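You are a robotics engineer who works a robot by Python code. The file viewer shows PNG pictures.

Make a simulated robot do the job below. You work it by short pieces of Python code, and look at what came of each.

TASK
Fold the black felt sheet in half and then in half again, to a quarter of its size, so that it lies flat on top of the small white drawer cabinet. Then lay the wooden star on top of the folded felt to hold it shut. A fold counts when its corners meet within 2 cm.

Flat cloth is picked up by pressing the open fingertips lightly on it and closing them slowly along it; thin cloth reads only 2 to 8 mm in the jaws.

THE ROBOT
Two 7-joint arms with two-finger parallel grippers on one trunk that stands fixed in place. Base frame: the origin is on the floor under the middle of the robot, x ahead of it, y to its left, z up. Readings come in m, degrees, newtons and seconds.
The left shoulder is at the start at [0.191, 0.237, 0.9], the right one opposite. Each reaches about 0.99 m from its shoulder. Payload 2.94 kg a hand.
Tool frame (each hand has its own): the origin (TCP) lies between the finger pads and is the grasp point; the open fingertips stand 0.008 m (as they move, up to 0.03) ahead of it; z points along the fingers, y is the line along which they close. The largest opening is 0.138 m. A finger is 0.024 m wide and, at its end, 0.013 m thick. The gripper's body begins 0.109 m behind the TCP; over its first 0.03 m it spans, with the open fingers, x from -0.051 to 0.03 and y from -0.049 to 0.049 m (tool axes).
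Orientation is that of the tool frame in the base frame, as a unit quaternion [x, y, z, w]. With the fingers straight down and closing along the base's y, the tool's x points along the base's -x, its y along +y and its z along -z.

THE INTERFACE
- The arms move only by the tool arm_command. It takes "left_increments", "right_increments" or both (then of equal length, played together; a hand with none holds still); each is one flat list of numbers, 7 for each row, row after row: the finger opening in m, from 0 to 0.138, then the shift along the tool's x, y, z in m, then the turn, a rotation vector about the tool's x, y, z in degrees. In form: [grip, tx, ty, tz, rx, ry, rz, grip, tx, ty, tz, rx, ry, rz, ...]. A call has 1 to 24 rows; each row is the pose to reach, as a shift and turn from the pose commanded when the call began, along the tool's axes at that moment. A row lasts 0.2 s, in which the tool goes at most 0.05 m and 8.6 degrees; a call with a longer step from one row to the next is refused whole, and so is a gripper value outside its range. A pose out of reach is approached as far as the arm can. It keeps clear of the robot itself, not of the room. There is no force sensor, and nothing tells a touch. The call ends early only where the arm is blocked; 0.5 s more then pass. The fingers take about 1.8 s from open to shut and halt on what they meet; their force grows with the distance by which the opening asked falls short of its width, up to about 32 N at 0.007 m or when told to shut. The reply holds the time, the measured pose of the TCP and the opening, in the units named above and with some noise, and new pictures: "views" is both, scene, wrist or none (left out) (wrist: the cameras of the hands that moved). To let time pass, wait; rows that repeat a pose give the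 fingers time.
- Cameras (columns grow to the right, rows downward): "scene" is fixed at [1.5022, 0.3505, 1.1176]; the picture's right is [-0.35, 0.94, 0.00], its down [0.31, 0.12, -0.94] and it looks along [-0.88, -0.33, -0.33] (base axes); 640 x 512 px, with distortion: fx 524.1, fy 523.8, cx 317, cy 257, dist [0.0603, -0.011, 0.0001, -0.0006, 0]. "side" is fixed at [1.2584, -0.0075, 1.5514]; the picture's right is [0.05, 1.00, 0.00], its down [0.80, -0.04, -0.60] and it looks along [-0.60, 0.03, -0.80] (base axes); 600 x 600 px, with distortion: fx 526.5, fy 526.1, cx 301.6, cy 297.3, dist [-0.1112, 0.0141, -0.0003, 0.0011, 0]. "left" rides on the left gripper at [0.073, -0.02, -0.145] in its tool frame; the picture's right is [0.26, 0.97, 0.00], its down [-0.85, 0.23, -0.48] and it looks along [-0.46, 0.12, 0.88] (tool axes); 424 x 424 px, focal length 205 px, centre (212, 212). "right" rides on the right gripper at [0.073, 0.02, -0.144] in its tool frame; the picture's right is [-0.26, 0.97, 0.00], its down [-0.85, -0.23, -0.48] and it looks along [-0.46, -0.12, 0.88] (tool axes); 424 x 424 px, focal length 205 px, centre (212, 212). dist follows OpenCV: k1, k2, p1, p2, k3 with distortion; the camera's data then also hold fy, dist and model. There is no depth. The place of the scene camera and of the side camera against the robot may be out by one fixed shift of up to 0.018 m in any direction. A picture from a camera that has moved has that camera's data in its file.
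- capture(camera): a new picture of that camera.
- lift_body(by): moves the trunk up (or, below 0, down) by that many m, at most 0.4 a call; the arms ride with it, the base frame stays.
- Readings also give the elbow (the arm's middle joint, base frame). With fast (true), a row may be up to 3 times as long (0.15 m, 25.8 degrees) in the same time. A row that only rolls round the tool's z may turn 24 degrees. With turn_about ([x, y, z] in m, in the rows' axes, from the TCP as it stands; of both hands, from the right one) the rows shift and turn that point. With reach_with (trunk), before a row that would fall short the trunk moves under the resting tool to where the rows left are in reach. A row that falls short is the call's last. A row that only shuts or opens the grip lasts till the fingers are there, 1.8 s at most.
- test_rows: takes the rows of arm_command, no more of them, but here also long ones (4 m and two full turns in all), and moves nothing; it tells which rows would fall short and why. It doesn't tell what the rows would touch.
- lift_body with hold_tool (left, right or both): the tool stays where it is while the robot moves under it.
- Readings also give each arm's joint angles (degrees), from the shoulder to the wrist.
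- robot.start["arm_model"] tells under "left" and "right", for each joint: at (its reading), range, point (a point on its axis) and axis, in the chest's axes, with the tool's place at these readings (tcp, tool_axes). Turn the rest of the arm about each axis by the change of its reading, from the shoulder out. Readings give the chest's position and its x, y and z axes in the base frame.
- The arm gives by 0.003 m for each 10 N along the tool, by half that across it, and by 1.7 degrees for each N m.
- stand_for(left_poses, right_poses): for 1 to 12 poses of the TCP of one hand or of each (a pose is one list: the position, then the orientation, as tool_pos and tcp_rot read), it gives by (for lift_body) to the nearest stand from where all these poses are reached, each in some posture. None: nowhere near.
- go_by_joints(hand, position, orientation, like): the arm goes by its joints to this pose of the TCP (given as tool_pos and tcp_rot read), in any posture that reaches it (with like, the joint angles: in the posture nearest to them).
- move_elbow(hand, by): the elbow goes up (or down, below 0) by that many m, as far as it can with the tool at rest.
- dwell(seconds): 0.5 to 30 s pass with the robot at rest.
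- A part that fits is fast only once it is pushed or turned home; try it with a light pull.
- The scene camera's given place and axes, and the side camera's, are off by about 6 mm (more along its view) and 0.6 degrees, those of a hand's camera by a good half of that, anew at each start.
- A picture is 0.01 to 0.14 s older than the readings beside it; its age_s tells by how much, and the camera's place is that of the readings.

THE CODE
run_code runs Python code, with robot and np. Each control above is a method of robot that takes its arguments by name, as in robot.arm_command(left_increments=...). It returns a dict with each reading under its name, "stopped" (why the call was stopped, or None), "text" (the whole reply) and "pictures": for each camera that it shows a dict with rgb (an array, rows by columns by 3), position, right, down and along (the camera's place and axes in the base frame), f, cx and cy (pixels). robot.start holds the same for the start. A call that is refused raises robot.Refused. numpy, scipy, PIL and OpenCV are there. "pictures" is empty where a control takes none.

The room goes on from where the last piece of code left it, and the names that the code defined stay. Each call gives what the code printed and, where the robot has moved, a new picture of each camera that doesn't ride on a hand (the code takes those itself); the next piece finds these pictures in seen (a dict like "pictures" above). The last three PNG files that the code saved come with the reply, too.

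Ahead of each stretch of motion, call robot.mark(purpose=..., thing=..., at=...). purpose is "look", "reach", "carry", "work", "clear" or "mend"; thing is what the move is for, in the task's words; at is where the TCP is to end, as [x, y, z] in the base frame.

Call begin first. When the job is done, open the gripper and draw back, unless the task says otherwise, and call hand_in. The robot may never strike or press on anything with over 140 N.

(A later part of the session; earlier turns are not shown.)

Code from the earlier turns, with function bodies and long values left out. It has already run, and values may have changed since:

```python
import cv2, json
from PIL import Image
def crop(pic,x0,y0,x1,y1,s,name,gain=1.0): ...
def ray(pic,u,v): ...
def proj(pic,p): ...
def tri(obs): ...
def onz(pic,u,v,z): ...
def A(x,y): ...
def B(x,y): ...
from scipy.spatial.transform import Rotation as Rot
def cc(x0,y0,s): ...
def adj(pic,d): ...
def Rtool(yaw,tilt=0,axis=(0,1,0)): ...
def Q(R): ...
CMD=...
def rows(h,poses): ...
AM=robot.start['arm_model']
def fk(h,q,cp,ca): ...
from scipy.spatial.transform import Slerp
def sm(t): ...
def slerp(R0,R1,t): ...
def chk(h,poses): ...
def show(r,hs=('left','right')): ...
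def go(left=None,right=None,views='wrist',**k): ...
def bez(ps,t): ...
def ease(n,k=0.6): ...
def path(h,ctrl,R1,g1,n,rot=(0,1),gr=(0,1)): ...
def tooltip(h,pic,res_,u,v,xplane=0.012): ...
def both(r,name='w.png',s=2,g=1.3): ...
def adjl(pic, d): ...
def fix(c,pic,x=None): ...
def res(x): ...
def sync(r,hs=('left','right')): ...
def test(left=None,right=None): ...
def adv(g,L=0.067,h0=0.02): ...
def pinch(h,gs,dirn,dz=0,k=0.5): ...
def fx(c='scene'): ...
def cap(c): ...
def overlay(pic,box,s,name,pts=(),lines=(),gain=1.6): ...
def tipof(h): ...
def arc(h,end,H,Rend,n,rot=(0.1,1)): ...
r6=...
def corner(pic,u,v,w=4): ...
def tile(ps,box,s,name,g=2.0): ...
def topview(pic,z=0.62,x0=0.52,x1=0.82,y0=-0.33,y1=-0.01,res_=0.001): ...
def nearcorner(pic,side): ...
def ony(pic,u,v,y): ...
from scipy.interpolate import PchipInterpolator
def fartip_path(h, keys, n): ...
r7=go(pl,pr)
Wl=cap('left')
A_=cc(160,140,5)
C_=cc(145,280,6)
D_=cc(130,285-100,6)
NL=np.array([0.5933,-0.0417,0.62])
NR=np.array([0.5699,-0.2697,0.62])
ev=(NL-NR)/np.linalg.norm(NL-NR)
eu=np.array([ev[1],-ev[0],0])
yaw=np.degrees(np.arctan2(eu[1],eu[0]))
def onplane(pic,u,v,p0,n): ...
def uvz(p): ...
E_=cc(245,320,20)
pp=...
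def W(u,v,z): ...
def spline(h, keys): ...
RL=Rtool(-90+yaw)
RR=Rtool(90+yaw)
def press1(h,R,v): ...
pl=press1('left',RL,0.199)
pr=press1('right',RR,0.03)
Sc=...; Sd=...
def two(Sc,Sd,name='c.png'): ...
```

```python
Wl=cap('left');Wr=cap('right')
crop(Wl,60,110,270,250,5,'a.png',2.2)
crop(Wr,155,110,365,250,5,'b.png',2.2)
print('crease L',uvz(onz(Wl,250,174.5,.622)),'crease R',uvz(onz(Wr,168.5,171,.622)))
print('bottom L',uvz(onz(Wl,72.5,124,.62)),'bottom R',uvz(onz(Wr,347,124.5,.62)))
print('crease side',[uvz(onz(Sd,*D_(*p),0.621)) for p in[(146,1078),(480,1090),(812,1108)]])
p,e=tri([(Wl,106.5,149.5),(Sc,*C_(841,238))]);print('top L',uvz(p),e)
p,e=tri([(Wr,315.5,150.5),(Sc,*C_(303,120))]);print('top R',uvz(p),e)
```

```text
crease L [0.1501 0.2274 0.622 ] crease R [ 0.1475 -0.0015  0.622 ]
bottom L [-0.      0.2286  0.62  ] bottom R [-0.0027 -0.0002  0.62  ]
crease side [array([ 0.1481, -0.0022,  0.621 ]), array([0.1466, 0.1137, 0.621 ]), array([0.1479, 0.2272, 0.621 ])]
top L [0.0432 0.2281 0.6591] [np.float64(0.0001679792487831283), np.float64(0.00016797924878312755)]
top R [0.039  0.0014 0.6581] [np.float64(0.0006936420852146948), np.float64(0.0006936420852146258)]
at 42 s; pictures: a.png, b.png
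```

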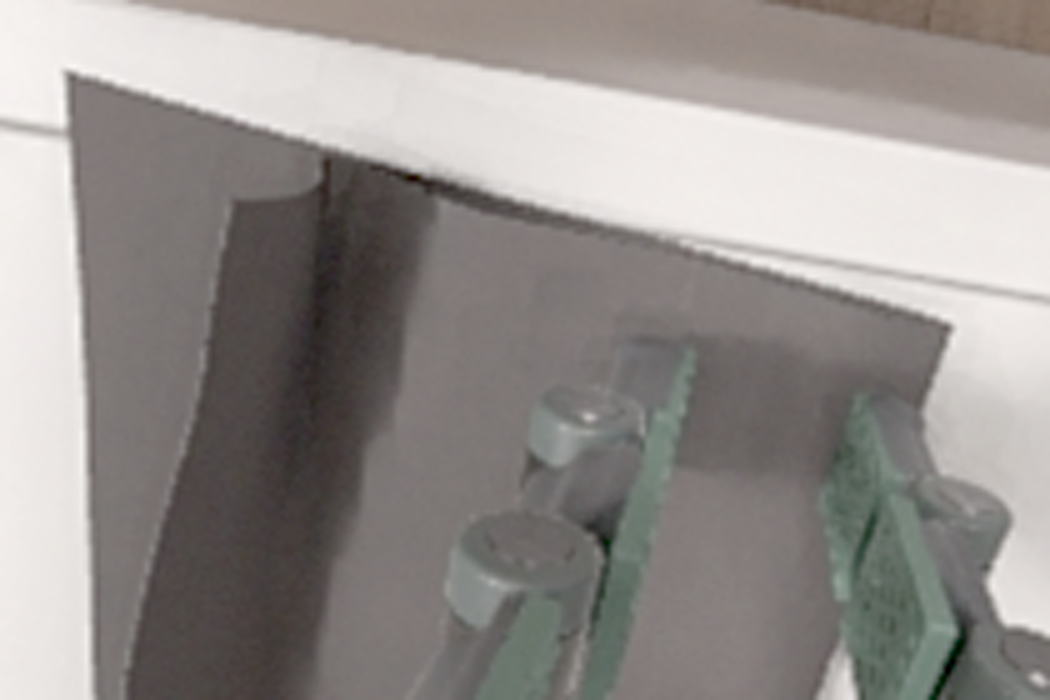

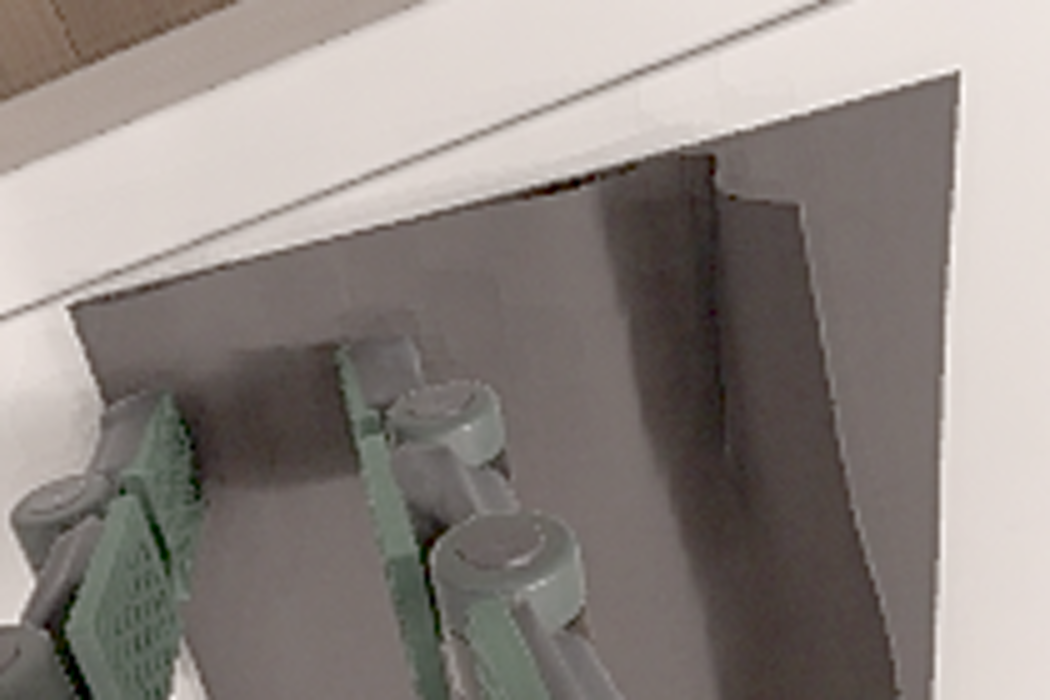

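```python
def smooth(h,dz):
    p0,R,g0=CMD[h];t0=p0+R[:,2]*adv(g0);o=[]
    gs=[0.036,0.045,0.055,0.065,0.075,0.085,0.093,0.099,0.103,0.103,0.103]
    zs=[.0015,.002,.002,.002,.002,.002,.0015,.001,0,dz/2,dz]
    for g,z in zip(gs,zs):
        o.append((t0-eu*(g-g0)/2+np.array([0,0,z])-R[:,2]*adv(g),R,g))
    return o
pl=smooth('left',-0.0015);pr=smooth('right',-0.001)
if test(pl,pr):
    robot.mark(purpose="work",thing="black felt sheet: smooth the upturned edge",at=[float(v) for v in pr[-1][0]])
    r9=go(pl,pr);both(r9)
    Sc=cap('scene');Sd=cap('side');two(Sc,Sd)
```

```text
L [np.float64(0.00523924583863347), 0]
R [np.float64(0.005239245838633469), 0]
every row is in reach
t 44.4 stopped None
left [ 0.6712 -0.079   0.6434] err mm [-3.1  1.4  1.6] rot err [ 0.08 -0.09  0.02] grip 0.1037 q [114.5, 35.5, -69.0, 116.0, 90.3, -95.2, 9.5] elbow [0.5694, 0.2789, 0.9221]
right [ 0.6559 -0.2481  0.6431] err mm [-1.1  0.4  0.8] rot err [ 0.16 -0.01 -0.14] grip 0.1028 q [89.9, 87.2, -51.0, 141.0, 95.7, -89.7, -6.9] elbow [0.378, -0.5656, 0.9296]
at 44 s; pictures: scene, side, w.png, c.png
```

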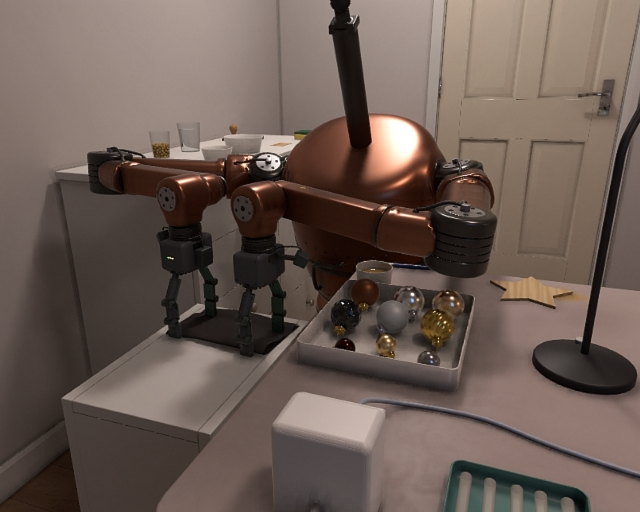

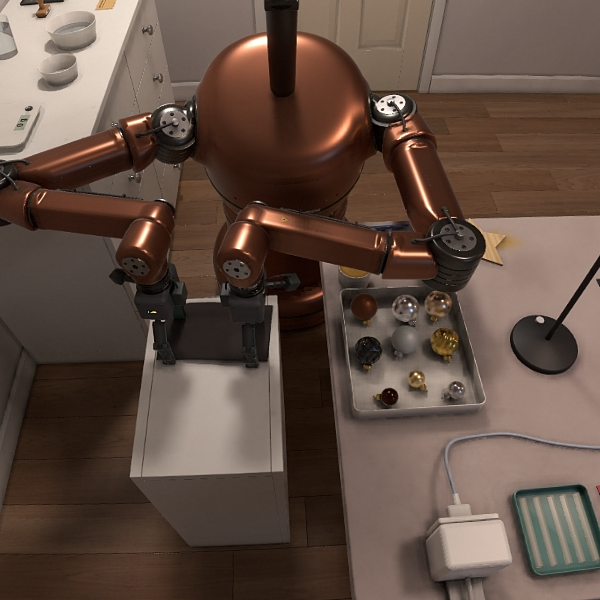

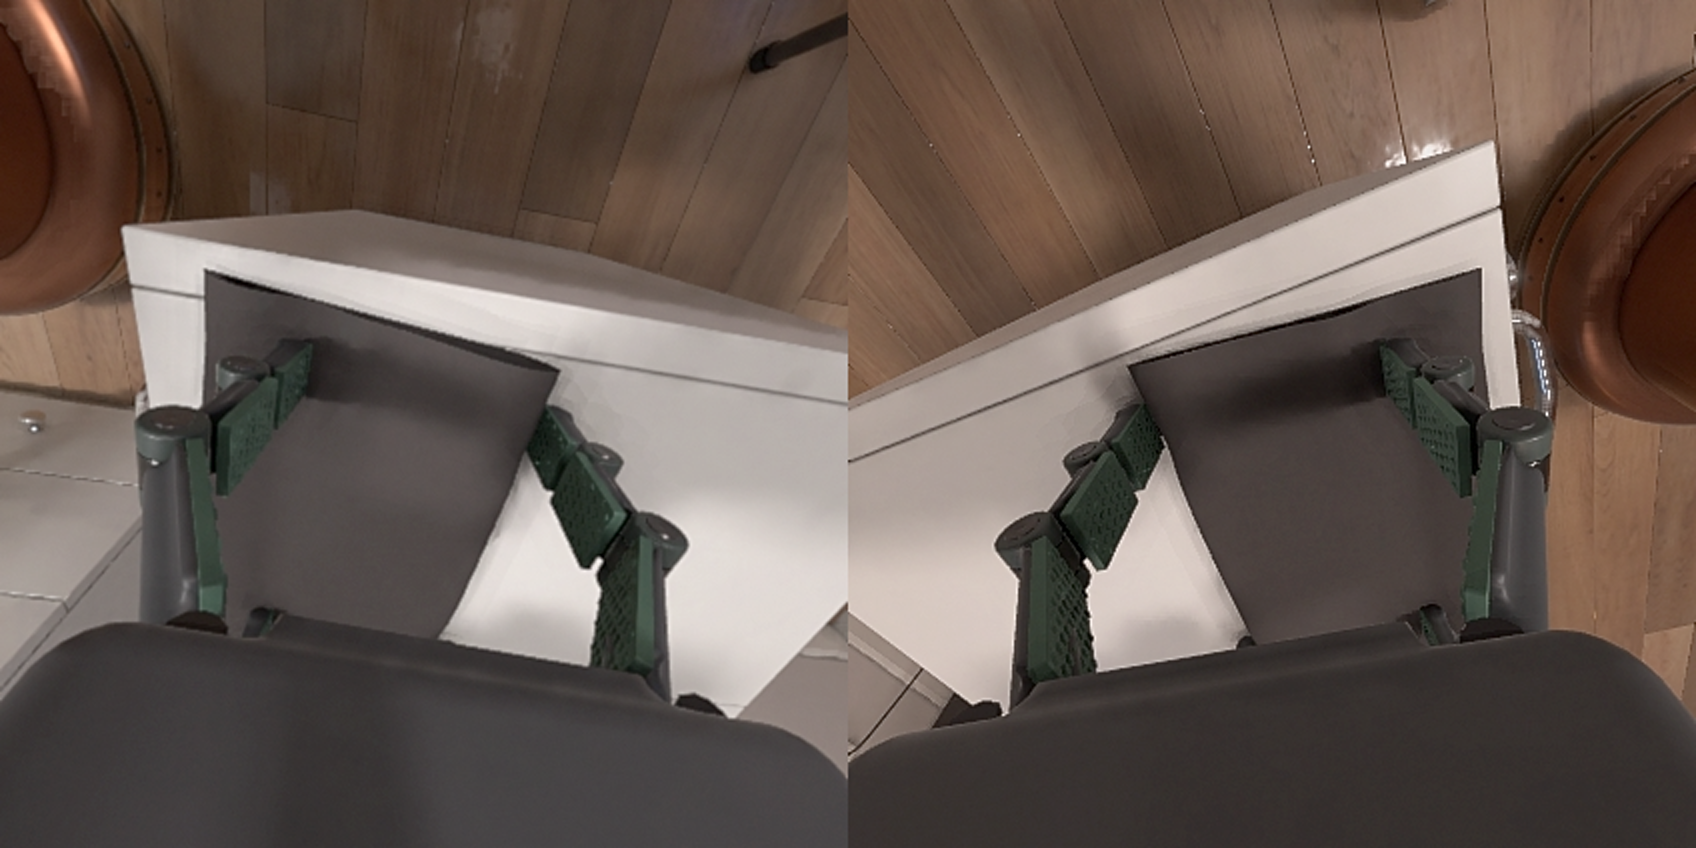

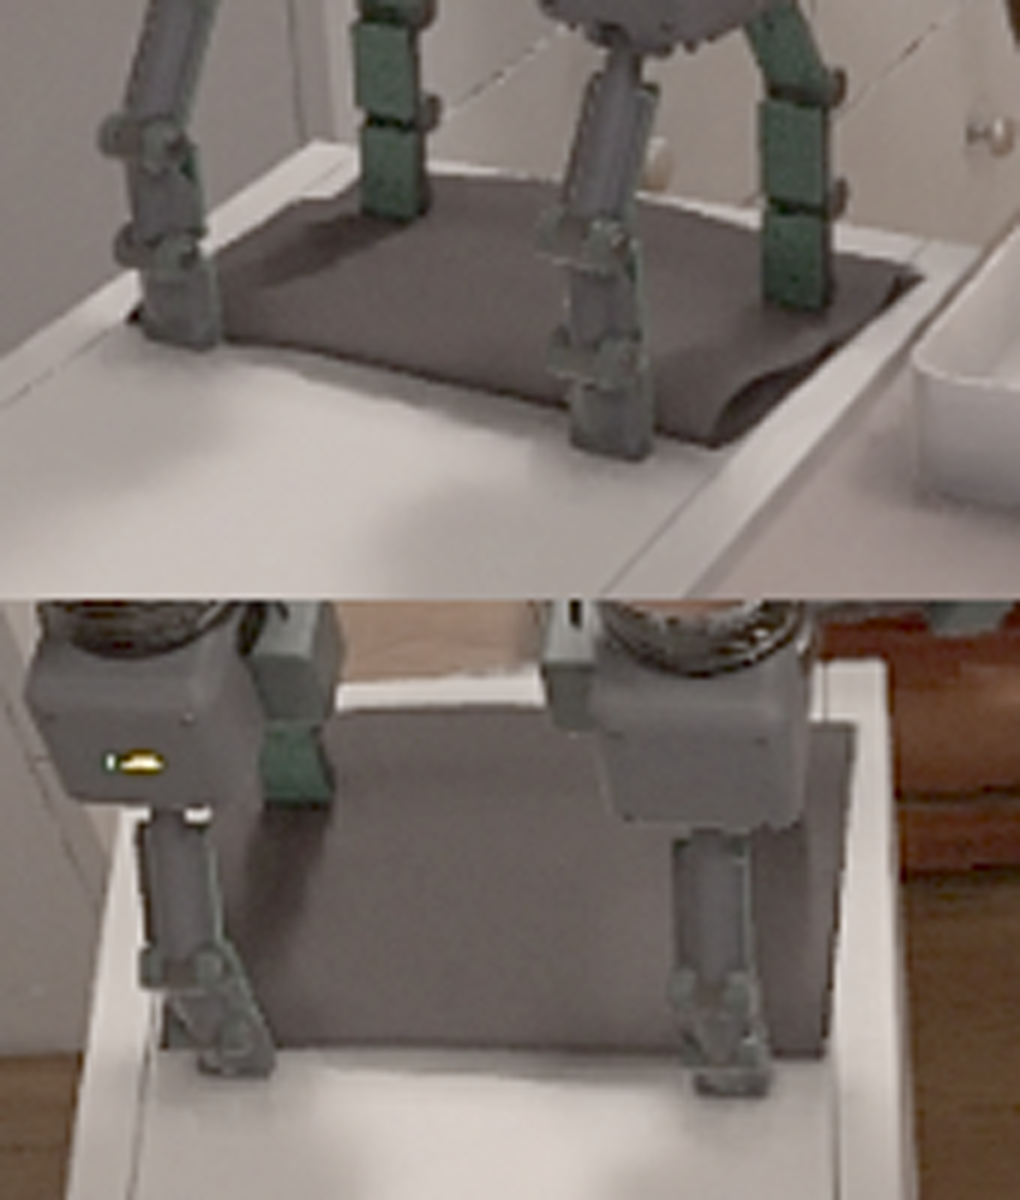

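```python
Wl=cap('left');Wr=cap('right')
print('NL',onz(Wl,102,133.5,.62),'NR',onz(Wr,316.5,133.5,.62),'creases',onz(Wl,279.5,185.5,.628),onz(Wr,139.5,182.5,.628))
# true chest pose = reading turned by 2 deg and shifted (fitted)
def fk2(h,q,r_):
    cp=np.array(r_['chest position']);ca=np.array(r_['chest axes'])
    ca2=(Rot.from_euler('y',2.03,degrees=True).as_matrix()@ca.T).T
    p,R,pts=fk(h,r_[h+'_joint angles'],cp,ca2);off=np.array(r_[h+'_tool_pos'])-p
    p,R,pts=fk(h,q,cp+off,ca2);return p,R,pts
def elb(h,q,r_):
    _,_,p0=fk2(h,r_[h+'_joint angles'],r_);_,_,p1=fk2(h,q,r_)
    def fr(p):
        a=p[3]-p[1];b=p[5]-p[1];n=np.cross(a,b);n/=np.linalg.norm(n);a=a/np.linalg.norm(a);return np.array([a,np.cross(n,a),n]).T
    return p1[1]+fr(p1)@fr(p0).T@(np.array(r_[h+'_elbow'])-p0[1])
def simik(h,poses,r_,q=None,verbose=True,every=1):
    q=np.array(r_[h+'_joint angles'],float) if q is None else q.copy();lim=np.array(AM[h]['range'])
    for i,(pt,Rt,g) in enumerate(poses):
        for it in range(6):
            p,R,_=fk2(h,q,r_);e=np.r_[pt-p,0.3*Rot.from_matrix(Rt@R.T).as_rotvec()]
            J=np.zeros((6,7))
            for j in range(7):
                d=q.copy();d[j]+=.1;p2,R2,_=fk2(h,d,r_);J[:,j]=np.r_[p2-p,0.3*Rot.from_matrix(R2@R.T).as_rotvec()]/.1
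            q+=np.linalg.pinv(J,1e-3)@e
            if np.linalg.norm(e)<2e-4:break
        if verbose and (i%every==0 or i==len(poses)-1): print(i,np.round(pt,3),np.round(q),'elbow',np.round(elb(h,q,r_),3),'OUT' if ((q<lim[:,0])|(q>lim[:,1])).any() else '')
    return q
def lin(a,b,n): return [(a[0]+(b[0]-a[0])*t,slerp(a[1],b[1],t),0) for t in np.arange(1,n+1)/n]
def meas(h,r_): return (np.array(r_[h+'_tool_pos']),Rot.from_quat(r_[h+'_tcp_rot']).as_matrix())
print('check');simik('right',lin(meas('right',r6),meas('right',r7),8),r6,every=8);print(r7['right_joint angles'],r7['right_elbow'])
def Rx(a,yw=0): return Rtool(yw,a,(1,0,0))
for xc in(0.68,0.75):
    print('xc',xc)
    a=meas('right',r9);ks=[a,(np.array([xc,-0.315,0.643]),Rtool(90)),(np.array([xc,-0.38,0.68]),Rx(25,30)),(np.array([xc,-0.32,0.63]),Rx(45)),(np.array([xc,-0.23,0.75]),Rx(5)),(np.array([xc,-0.12,0.66]),Rx(-25))]
    ps=sum([lin(u,v,5) for u,v in zip(ks,ks[1:])],[])
    simik('right',ps[4::5] if False else ps,r9,every=5)
    test(None,[(k[0],k[1],0.05) for k in ks[1:]])
```

```text
NL [ 0.5809 -0.0401  0.62  ] NR [ 0.5593 -0.2683  0.62  ] creases [ 0.7267 -0.056   0.628 ] [ 0.7036 -0.2841  0.628 ]
check
0 [ 0.674 -0.262  0.701] [ 93.  93. -47. 145.  94. -88. -13.] elbow [ 0.349 -0.577  0.956] OUT
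7 [ 0.59  -0.252  0.701] [  98.   87.  -48.  134.  124. -101.  -13.] elbow [ 0.389 -0.568  0.953] 
[98.0, 87.2, -48.2, 135.0, 124.2, -101.0, -13.1] [0.3843, -0.5587, 0.9532]
xc 0.68
0 [ 0.661 -0.261  0.643] [ 89.  89. -51. 140.  96. -89. -11.] elbow [ 0.369 -0.567  0.934] 
5 [ 0.68  -0.328  0.65 ] [ 85.  99. -49. 132. 103. -83. -21.] elbow [ 0.32  -0.567  0.965] 
10 [ 0.68  -0.368  0.67 ] [ 80. 112. -52. 119. 132. -66.  -0.] elbow [ 0.263 -0.545  1.021] 
15 [ 0.68  -0.302  0.654] [ 80. 109. -54. 123. 135. -57.  25.] elbow [ 0.281 -0.551  1.013] 
20 [ 0.68  -0.208  0.732] [ 105.   79.  -49.  133.  107. -101.   81.] elbow [ 0.428 -0.548  0.93 ] 
24 [ 0.68 -0.12  0.66] [ 112.   50.  -68.  125.   97. -118.  102.] elbow [ 0.569 -0.437  0.915] OUT
R [np.float64(0.15), np.float64(64.54952019448136)]
right hand would fall short: row 5 (row 5: the arm would meet the other arm; short by 0.091 m and 20.0 degrees; the last pose is in reach with the trunk moved by 0.25 m; with reach_with the robot looks for a place from which the rows are in reach)
xc 0.75
0 [ 0.675 -0.261  0.643] [ 90.  87. -51. 137.  96. -90. -12.] elbow [ 0.377 -0.566  0.93 ] 
5 [ 0.75  -0.328  0.65 ] [ 89.  89. -50. 118. 100. -89. -25.] elbow [ 0.371 -0.567  0.933] 
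10 [ 0.75  -0.368  0.67 ] [ 82. 100. -49. 107. 126. -74.   2.] elbow [ 0.314 -0.565  0.976] 
15 [ 0.75  -0.302  0.654] [ 82.  98. -51. 111. 130. -64.  27.] elbow [ 0.328 -0.565  0.971] 
20 [ 0.75  -0.208  0.732] [ 109.   75.  -57.  121.  102. -101.   73.] elbow [ 0.456 -0.533  0.938] 
24 [ 0.75 -0.12  0.66] [ 115.   49.  -73.  113.   92. -115.   90.] elbow [ 0.575 -0.425  0.929] OUT
R [np.float64(0.15), np.float64(64.54952019448136)]
right hand would fall short: row 5 (row 5: the arm would meet the other arm; short by 0.079 m and 18.0 degrees; another posture of the arm reaches the last pose; with reach_with the robot looks for a place from which the rows are in reach)
at 44 s; pictures: scene, side
```

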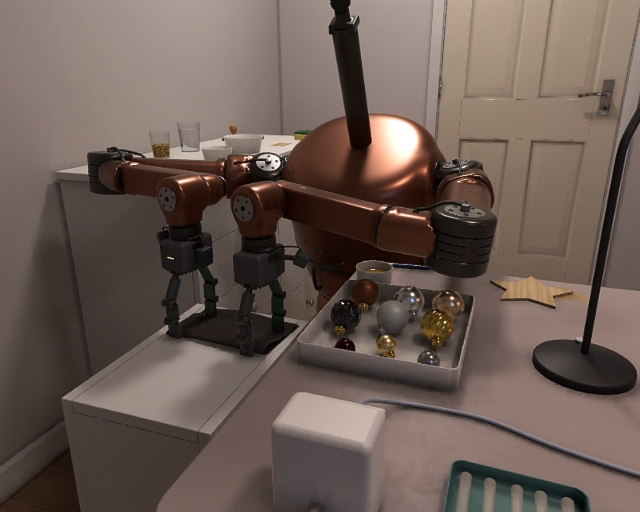

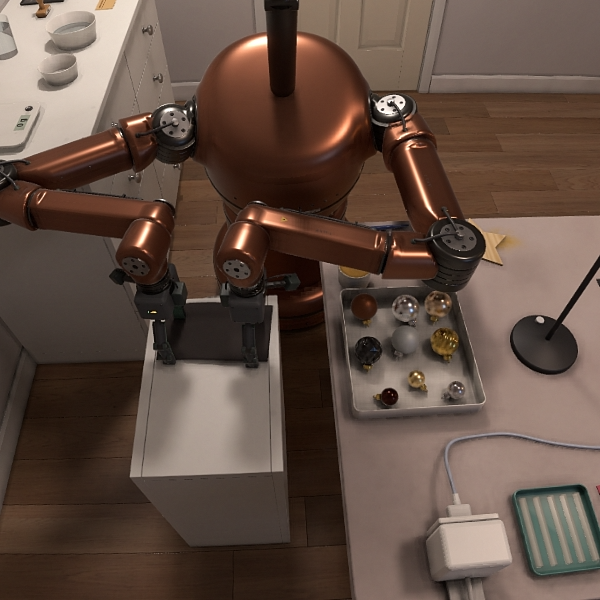

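```python
NRa=np.array([0.5593,-0.2683,0]);NRb=np.array([0.655,-0.345,0]);dyaw=5.4
BASE={h:[CMD[h][0].copy(),CMD[h][1].copy(),CMD[h][2]] for h in CMD}
def drag(h,ts,dz=0):
    p0,R0,g=BASE[h];o=[]
    for t in ts:
        Rz=Rot.from_euler('z',dyaw*t,degrees=True).as_matrix()
        o.append((NRa+(NRb-NRa)*t+Rz@(p0-NRa)+[0,0,dz],Rz@R0,g))
    return o
ts=0.25*ease(5)
pl=drag('left',ts);pr=drag('right',ts,-0.0004)
if test(pl,pr):
    robot.mark(purpose="work",thing="black felt sheet: slide it till its right edge overhangs",at=[float(v) for v in drag('right',[1])[0][0]])
    r10=go(pl,pr);both(r10)
    Sc=cap('scene');Sd=cap('side');two(Sc,Sd)
```

```text
L [np.float64(0.006576391092011927), np.float64(0.34775999999999996)]
R [np.float64(0.007438728179141606), np.float64(0.3477599999999999)]
every row is in reach
t 46.0 stopped None
left [ 0.6915 -0.0949  0.6426] err mm [-2.2  2.   0.8] rot err [0.09 0.24 0.3 ] grip 0.1037 q [115.1, 33.0, -69.2, 110.3, 90.0, -95.3, 8.0] elbow [0.5664, 0.2592, 0.9196]
right [ 0.6796 -0.2661  0.6444] err mm [-0.9 -0.7  2.5] rot err [0.1  0.4  0.05] grip 0.1028 q [90.5, 87.7, -52.4, 136.4, 95.9, -89.5, -13.4] elbow [0.3793, -0.5668, 0.9308]
at 46 s; pictures: scene, side, w.png, c.png
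```

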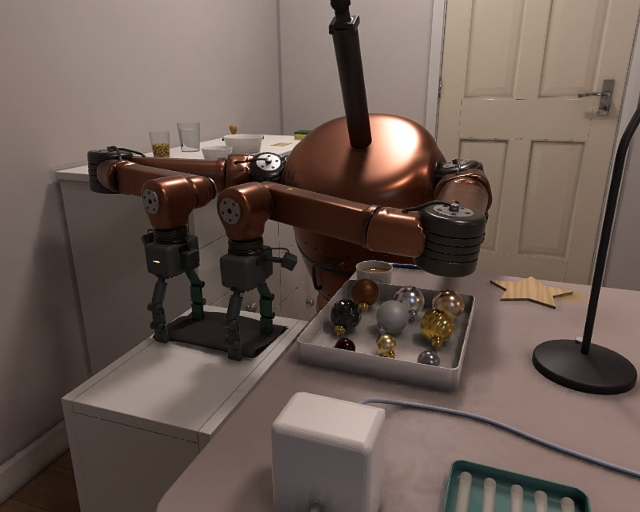

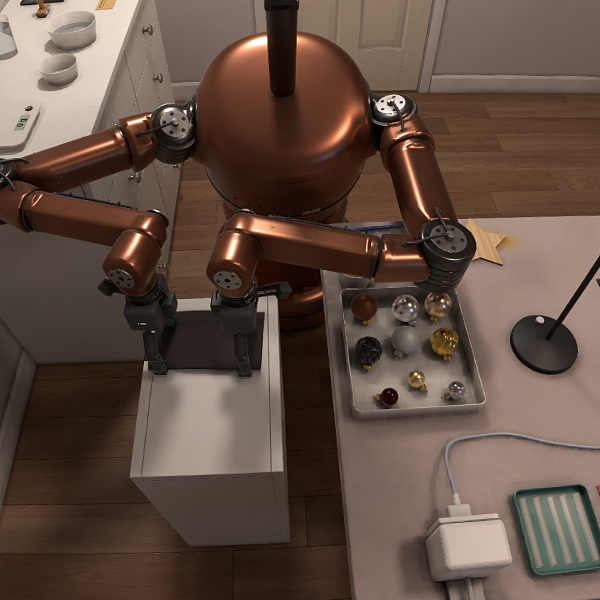

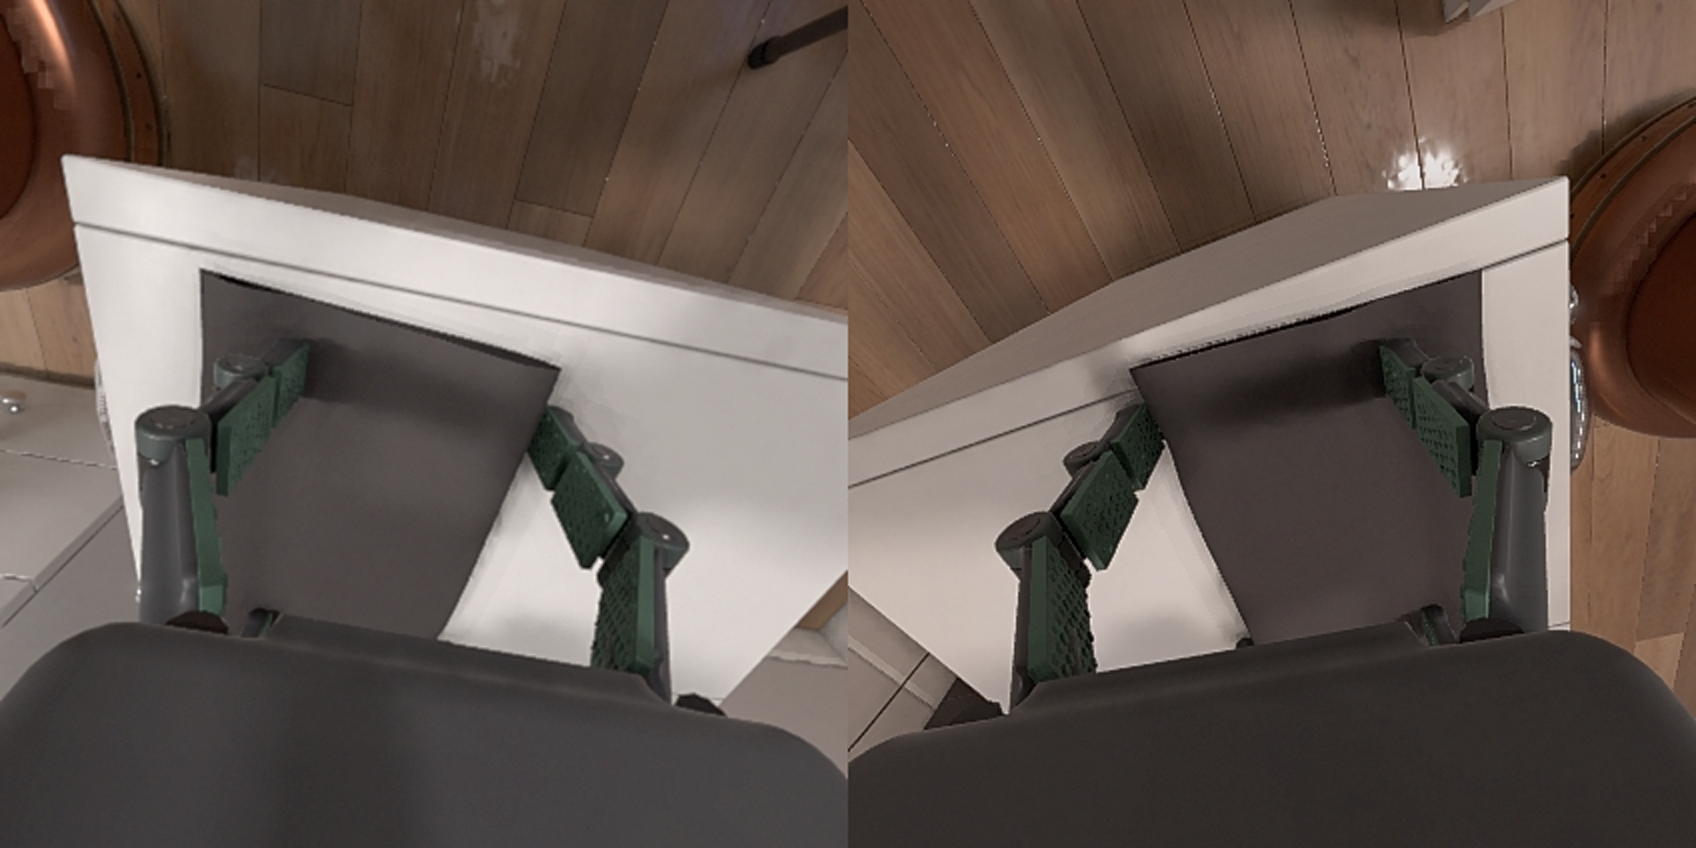

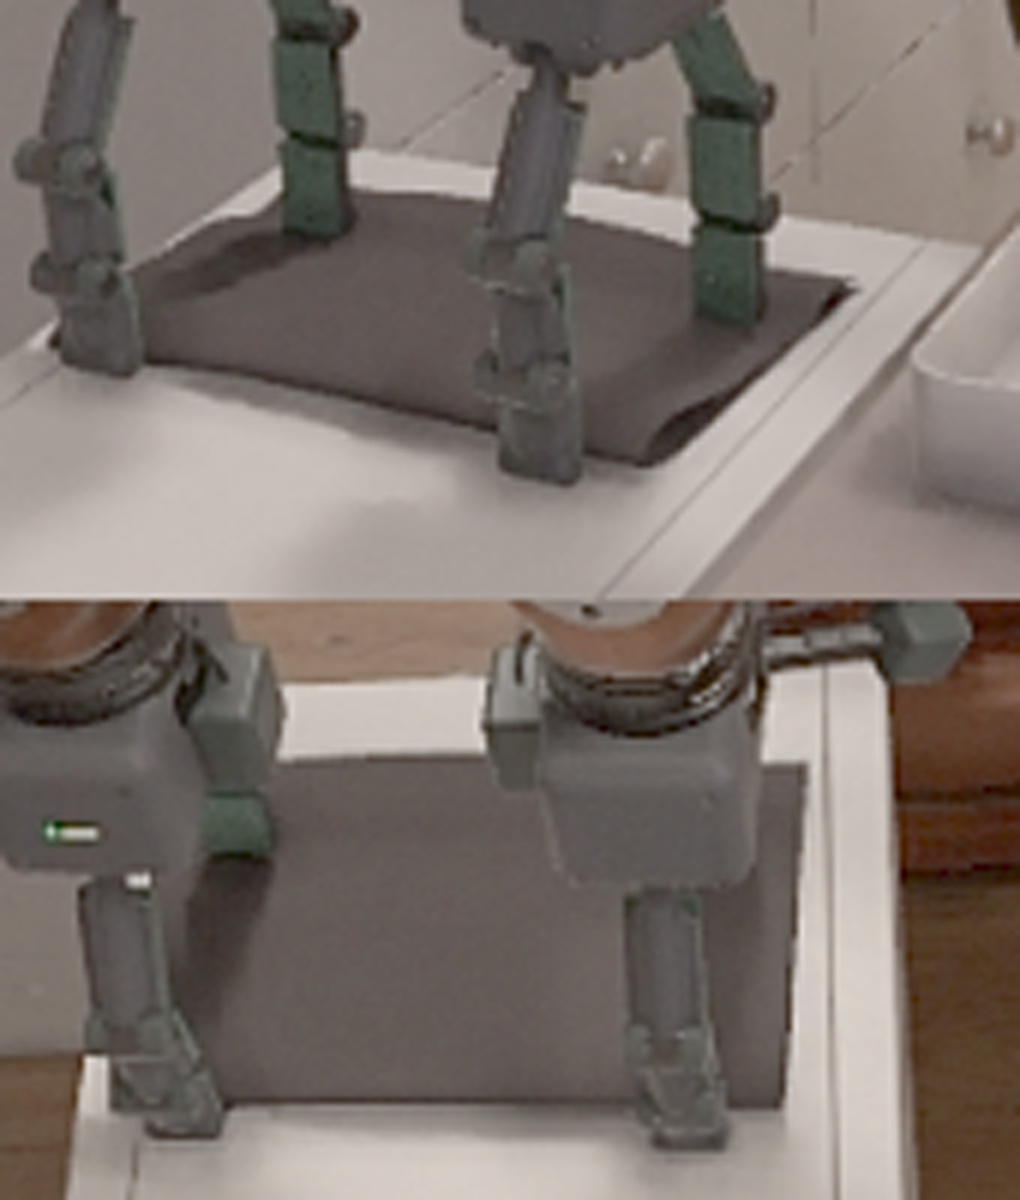

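```python
ts=0.25+0.75*ease(11)
pl=drag('left',ts,-0.0007);pr=drag('right',ts,0.0)
if test(pl,pr):
    r11=go(pl,pr);both(r11)
    Sc=cap('scene');Sd=cap('side')
def two(Sc,Sd,name='c.png',g=2.0):
    im=np.vstack([Sc['rgb'][275:395,105:305],Sd['rgb'][295:415,115:315]]).astype(float);im=(255*(im/255)**(1/g)).astype(np.uint8)
    Image.fromarray(cv2.resize(im,None,fx=5,fy=5,interpolation=cv2.INTER_CUBIC)).save(name)
C_=cc(105,275,5);D_=cc(115,295-120,5)
two(Sc,Sd)
```

```text
L [np.float64(0.00905084127034427), np.float64(0.47772351615326786)]
R [np.float64(0.010193176285820605), np.float64(0.47772351615326736)]
every row is in reach
t 49.2 stopped None
left [ 0.7498 -0.1469  0.6424] err mm [-2.   0.2  1.3] rot err [ 0.41  0.73 -0.19] grip 0.103 q [117.8, 24.2, -69.7, 91.4, 88.9, -95.6, 2.0] elbow [0.5701, 0.2008, 0.9225]
right [ 0.7515 -0.3159  0.6436] err mm [1.1 0.2 1.3] rot err [ 0.16  0.16 -0.11] grip 0.1028 q [91.2, 86.6, -53.9, 122.0, 94.8, -90.2, -30.8] elbow [0.3849, -0.5628, 0.9279]
at 49 s; pictures: scene, side, w.png, c.png
```

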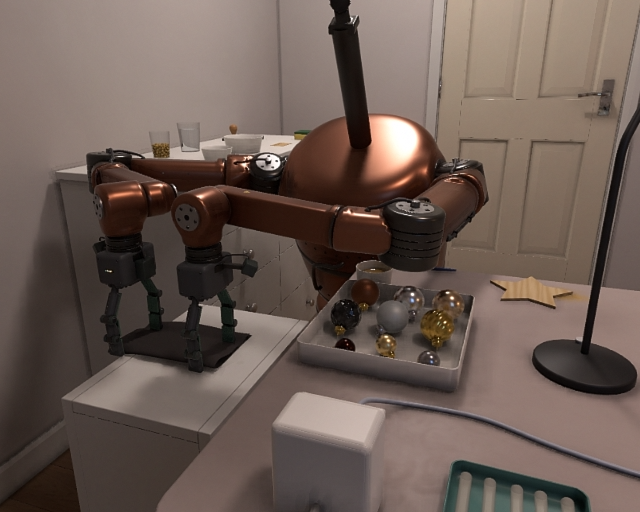

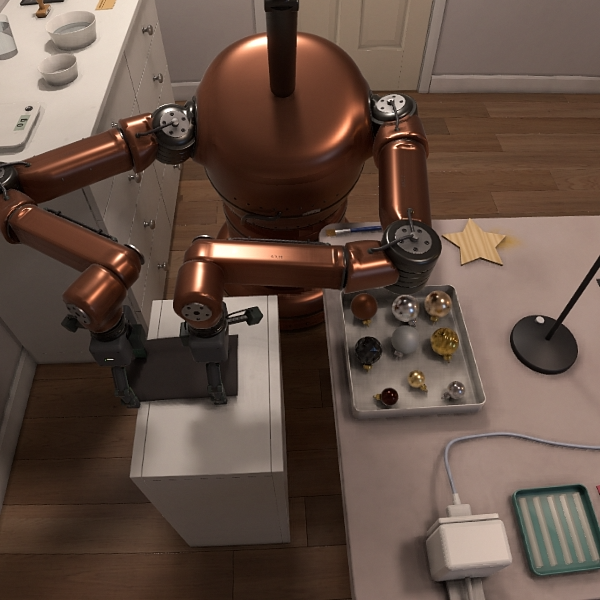

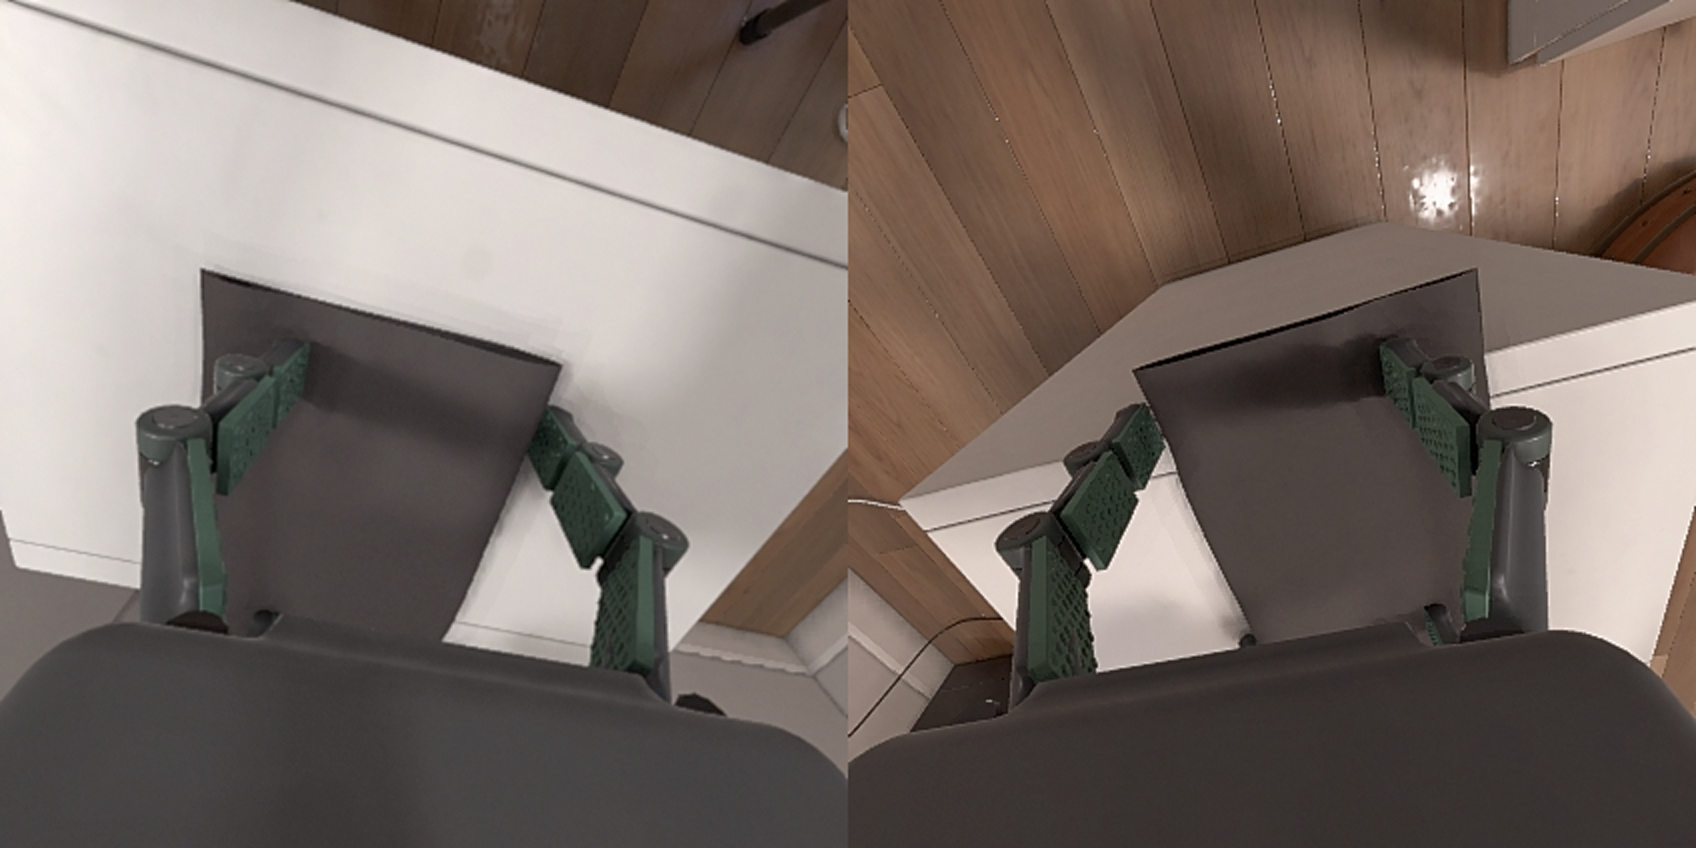

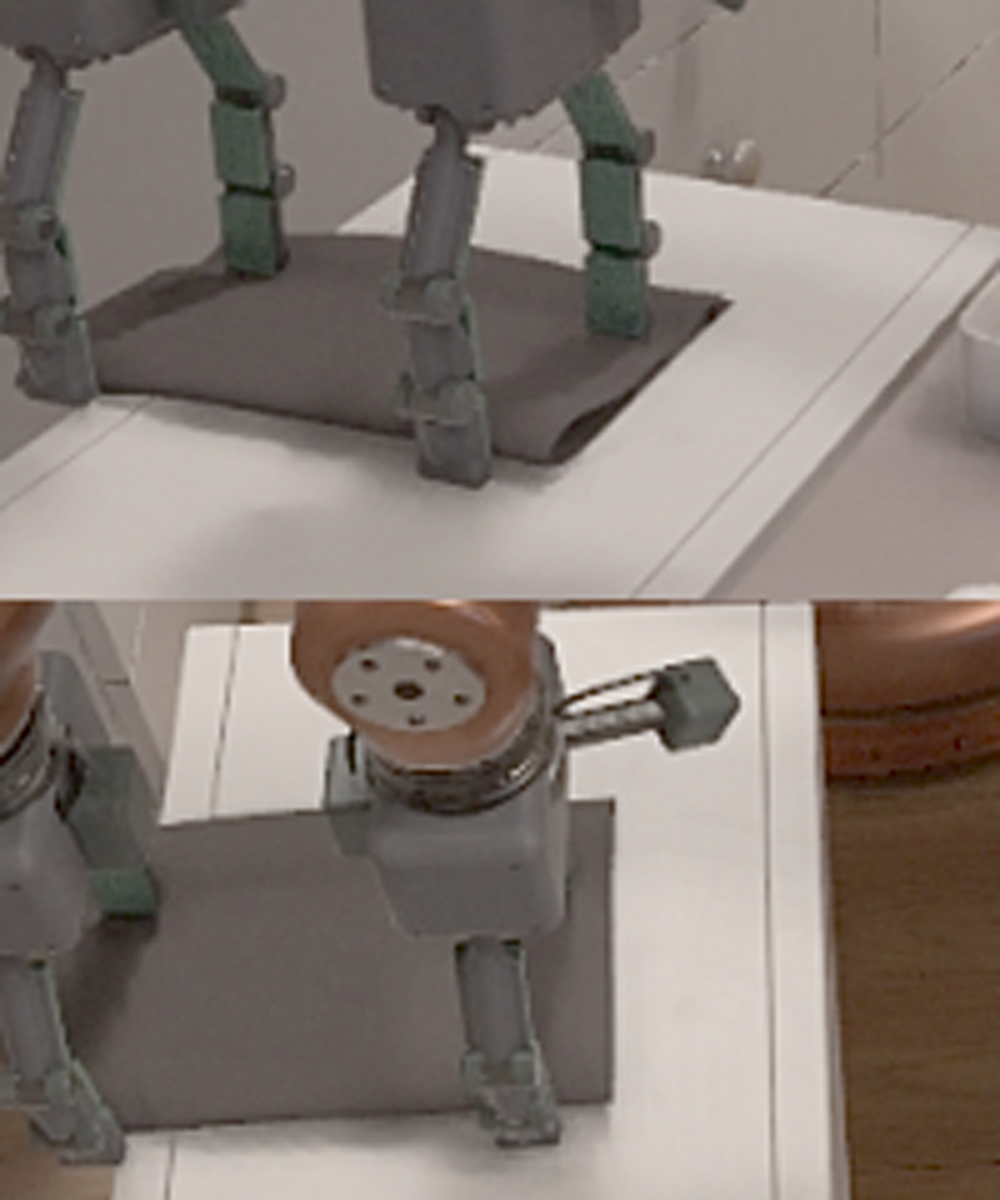

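```python
Wl=cap('left');Wr=cap('right')
print('NL',onz(Wl,100.3,133.5,.62),'NR',onz(Wr,314.5,133.5,.62),'creases',onz(Wl,280.5,182,.625),onz(Wr,141.5,184.5,.625))
def lowtip(y,z,tl,g,x=0.735):
    R=Rx(tl);return (np.array([x,y,z])+R[:,1]*g/2-R[:,2]*adv(g),R,g)
p0,R0,g0=CMD['right'];pe,Re,ge=lowtip(-0.372,0.628,45,0.08)
pr=path('right',[p0+[0,0,0.09],[0.74,-0.39,0.74],pe],Re,ge,17,rot=(0.1,0.97),gr=(0.1,0.3))
gp=g0;q=[]
for p,R,g in pr:
    g=gp if abs(g-gp)<.0031 else g;gp=g;q.append((p,R,g))
pr=q
for p,R,g in pr[::2]:
    print(np.round(p+R[:,2]*adv(g)+R[:,1]*g/2,3),np.round(p+R[:,2]*adv(g)-R[:,1]*g/2,3),round(g,3))
simik('right',pr,r11,every=4)
ok=test(None,pr)
```

```text
NL [ 0.6527 -0.1166  0.62  ] NR [ 0.6584 -0.3469  0.62  ] creases [ 0.8016 -0.1159  0.625 ] [ 0.8007 -0.3459  0.625 ]
[ 0.699 -0.316  0.628] [ 0.802 -0.317  0.628] 0.103
[ 0.698 -0.316  0.65 ] [ 0.801 -0.321  0.648] 0.103
[ 0.705 -0.313  0.673] [ 0.788 -0.334  0.663] 0.087
[ 0.708 -0.315  0.694] [ 0.777 -0.35   0.675] 0.08
[ 0.712 -0.318  0.708] [ 0.767 -0.367  0.678] 0.08
[ 0.718 -0.322  0.712] [ 0.756 -0.379  0.671] 0.08
[ 0.726 -0.322  0.707] [ 0.746 -0.382  0.657] 0.08
[ 0.733 -0.32   0.696] [ 0.738 -0.378  0.641] 0.08
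[ 0.735 -0.315  0.685] [ 0.735 -0.372  0.628] 0.08
0 [ 0.75  -0.316  0.65 ] [ 92.  87. -54. 122.  95. -91. -31.] elbow [ 0.384 -0.563  0.929] 
4 [ 0.749 -0.327  0.693] [ 95.  89. -51. 115. 107. -94. -24.] elbow [ 0.374 -0.564  0.938] 
8 [ 0.744 -0.353  0.718] [ 93.  94. -50. 104. 124. -91.  -9.] elbow [ 0.346 -0.565  0.955] 
12 [ 0.738 -0.369  0.703] [ 86. 101. -52. 100. 139. -80.   4.] elbow [ 0.314 -0.561  0.98 ] 
16 [ 0.735 -0.363  0.675] [ 81. 104. -55. 102. 146. -69.   9.] elbow [ 0.304 -0.556  0.996] 
R [np.float64(0.011881724932167988), np.float64(8.609200654986946)]
every row is in reach
at 49 s; pictures: scene, side
```

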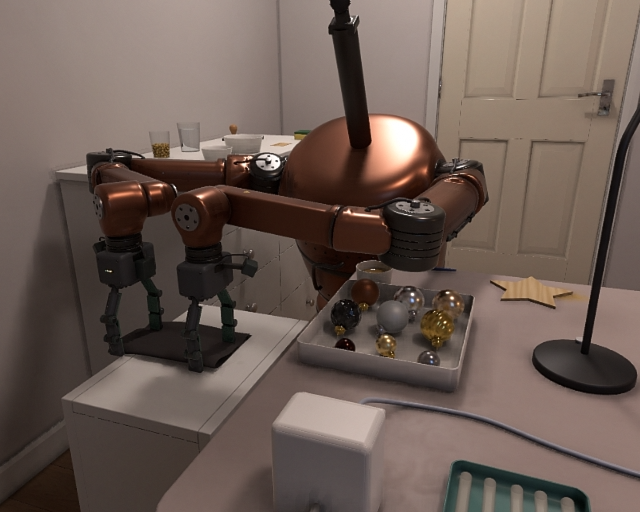

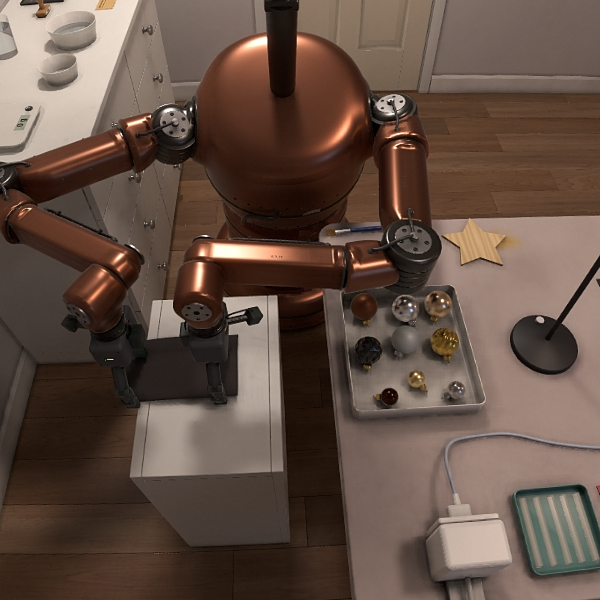

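```python
def deb(h,ps):
    gp=CMD[h][2];q=[]
    for p,R,g in ps:
        g=gp if abs(g-gp)<.0031 else g;gp=g;q.append((p,R,g))
    return q
pr=deb('right',path('right',[p0+[0,0,0.09],[0.74,-0.39,0.74],pe],Re,ge,18,rot=(0.1,0.97),gr=(0.1,0.3)))
if test(None,pr):
    robot.mark(purpose="reach",thing="black felt sheet, overhanging right edge",at=[0.735,-0.335,0.655])
    r12=go(None,pr);show(r12,['left']);both(r12)
    Sc=cap('scene');Sd=cap('side');two(Sc,Sd)
```

```text
R [np.float64(0.011187191425326039), np.float64(8.114226025179613)]
every row is in reach
t 52.4 stopped stopped in row 14 (right hand): the arm was blocked; the commanded pose is now the measured one
right [ 0.724  -0.3605  0.7278] err mm [-11.    2.3  52.5] rot err [-11.77 -13.93  29.36] grip 0.081 q [88.6, 98.6, -48.3, 102.6, 132.0, -86.3, -3.6] elbow [0.3173, -0.586, 0.9606]
clock: 52.4
left_tool_pos: [0.7351, -0.151, 0.6486]
left_tcp_rot: [0.712, 0.702, 0.0, -0.001]
left_grip_width: 0.103
left_joint angles: [117.6, 24.1, -69.7, 92.2, 88.7, -95.3, 2.6]
left_elbow: [0.5663, 0.1993, 0.919]
right_tool_pos: [0.724, -0.3605, 0.7278]
right_tcp_rot: [-0.279, 0.921, 0.272, 0.014]
right_grip_width: 0.081
right_joint angles: [88.6, 98.6, -48.3, 102.6, 132.0, -86.3, -3.6]
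right_elbow: [0.3173, -0.586, 0.9606]
right joints allow a turn about the tool's z of: [190.0, -170.0]
trunk travel left (down, up): [-0.049, 0.685]
chest position: [0.2356, -0.0, 0.8737]
chest axes: [[0.8671, -0.001, -0.4982], [0.0015, 1.0, 0.0005], [0.4982, -0.0012, 0.8671]]
stopped in row 14 (right hand): the arm was blocked; the commanded pose is now the measured one
t 52.4 stopped stopped in row 14 (right hand): the arm was blocked; the commanded pose is now the measured one
left [ 0.7351 -0.151   0.6486] err mm [-16.7  -3.9   7.5] rot err [ 0.08  0.08 -0.35] grip 0.103 q [117.6, 24.1, -69.7, 92.2, 88.7, -95.3, 2.6] elbow [0.5663, 0.1993, 0.919]
at 55 s; pictures: scene, side, w.png, c.png
```

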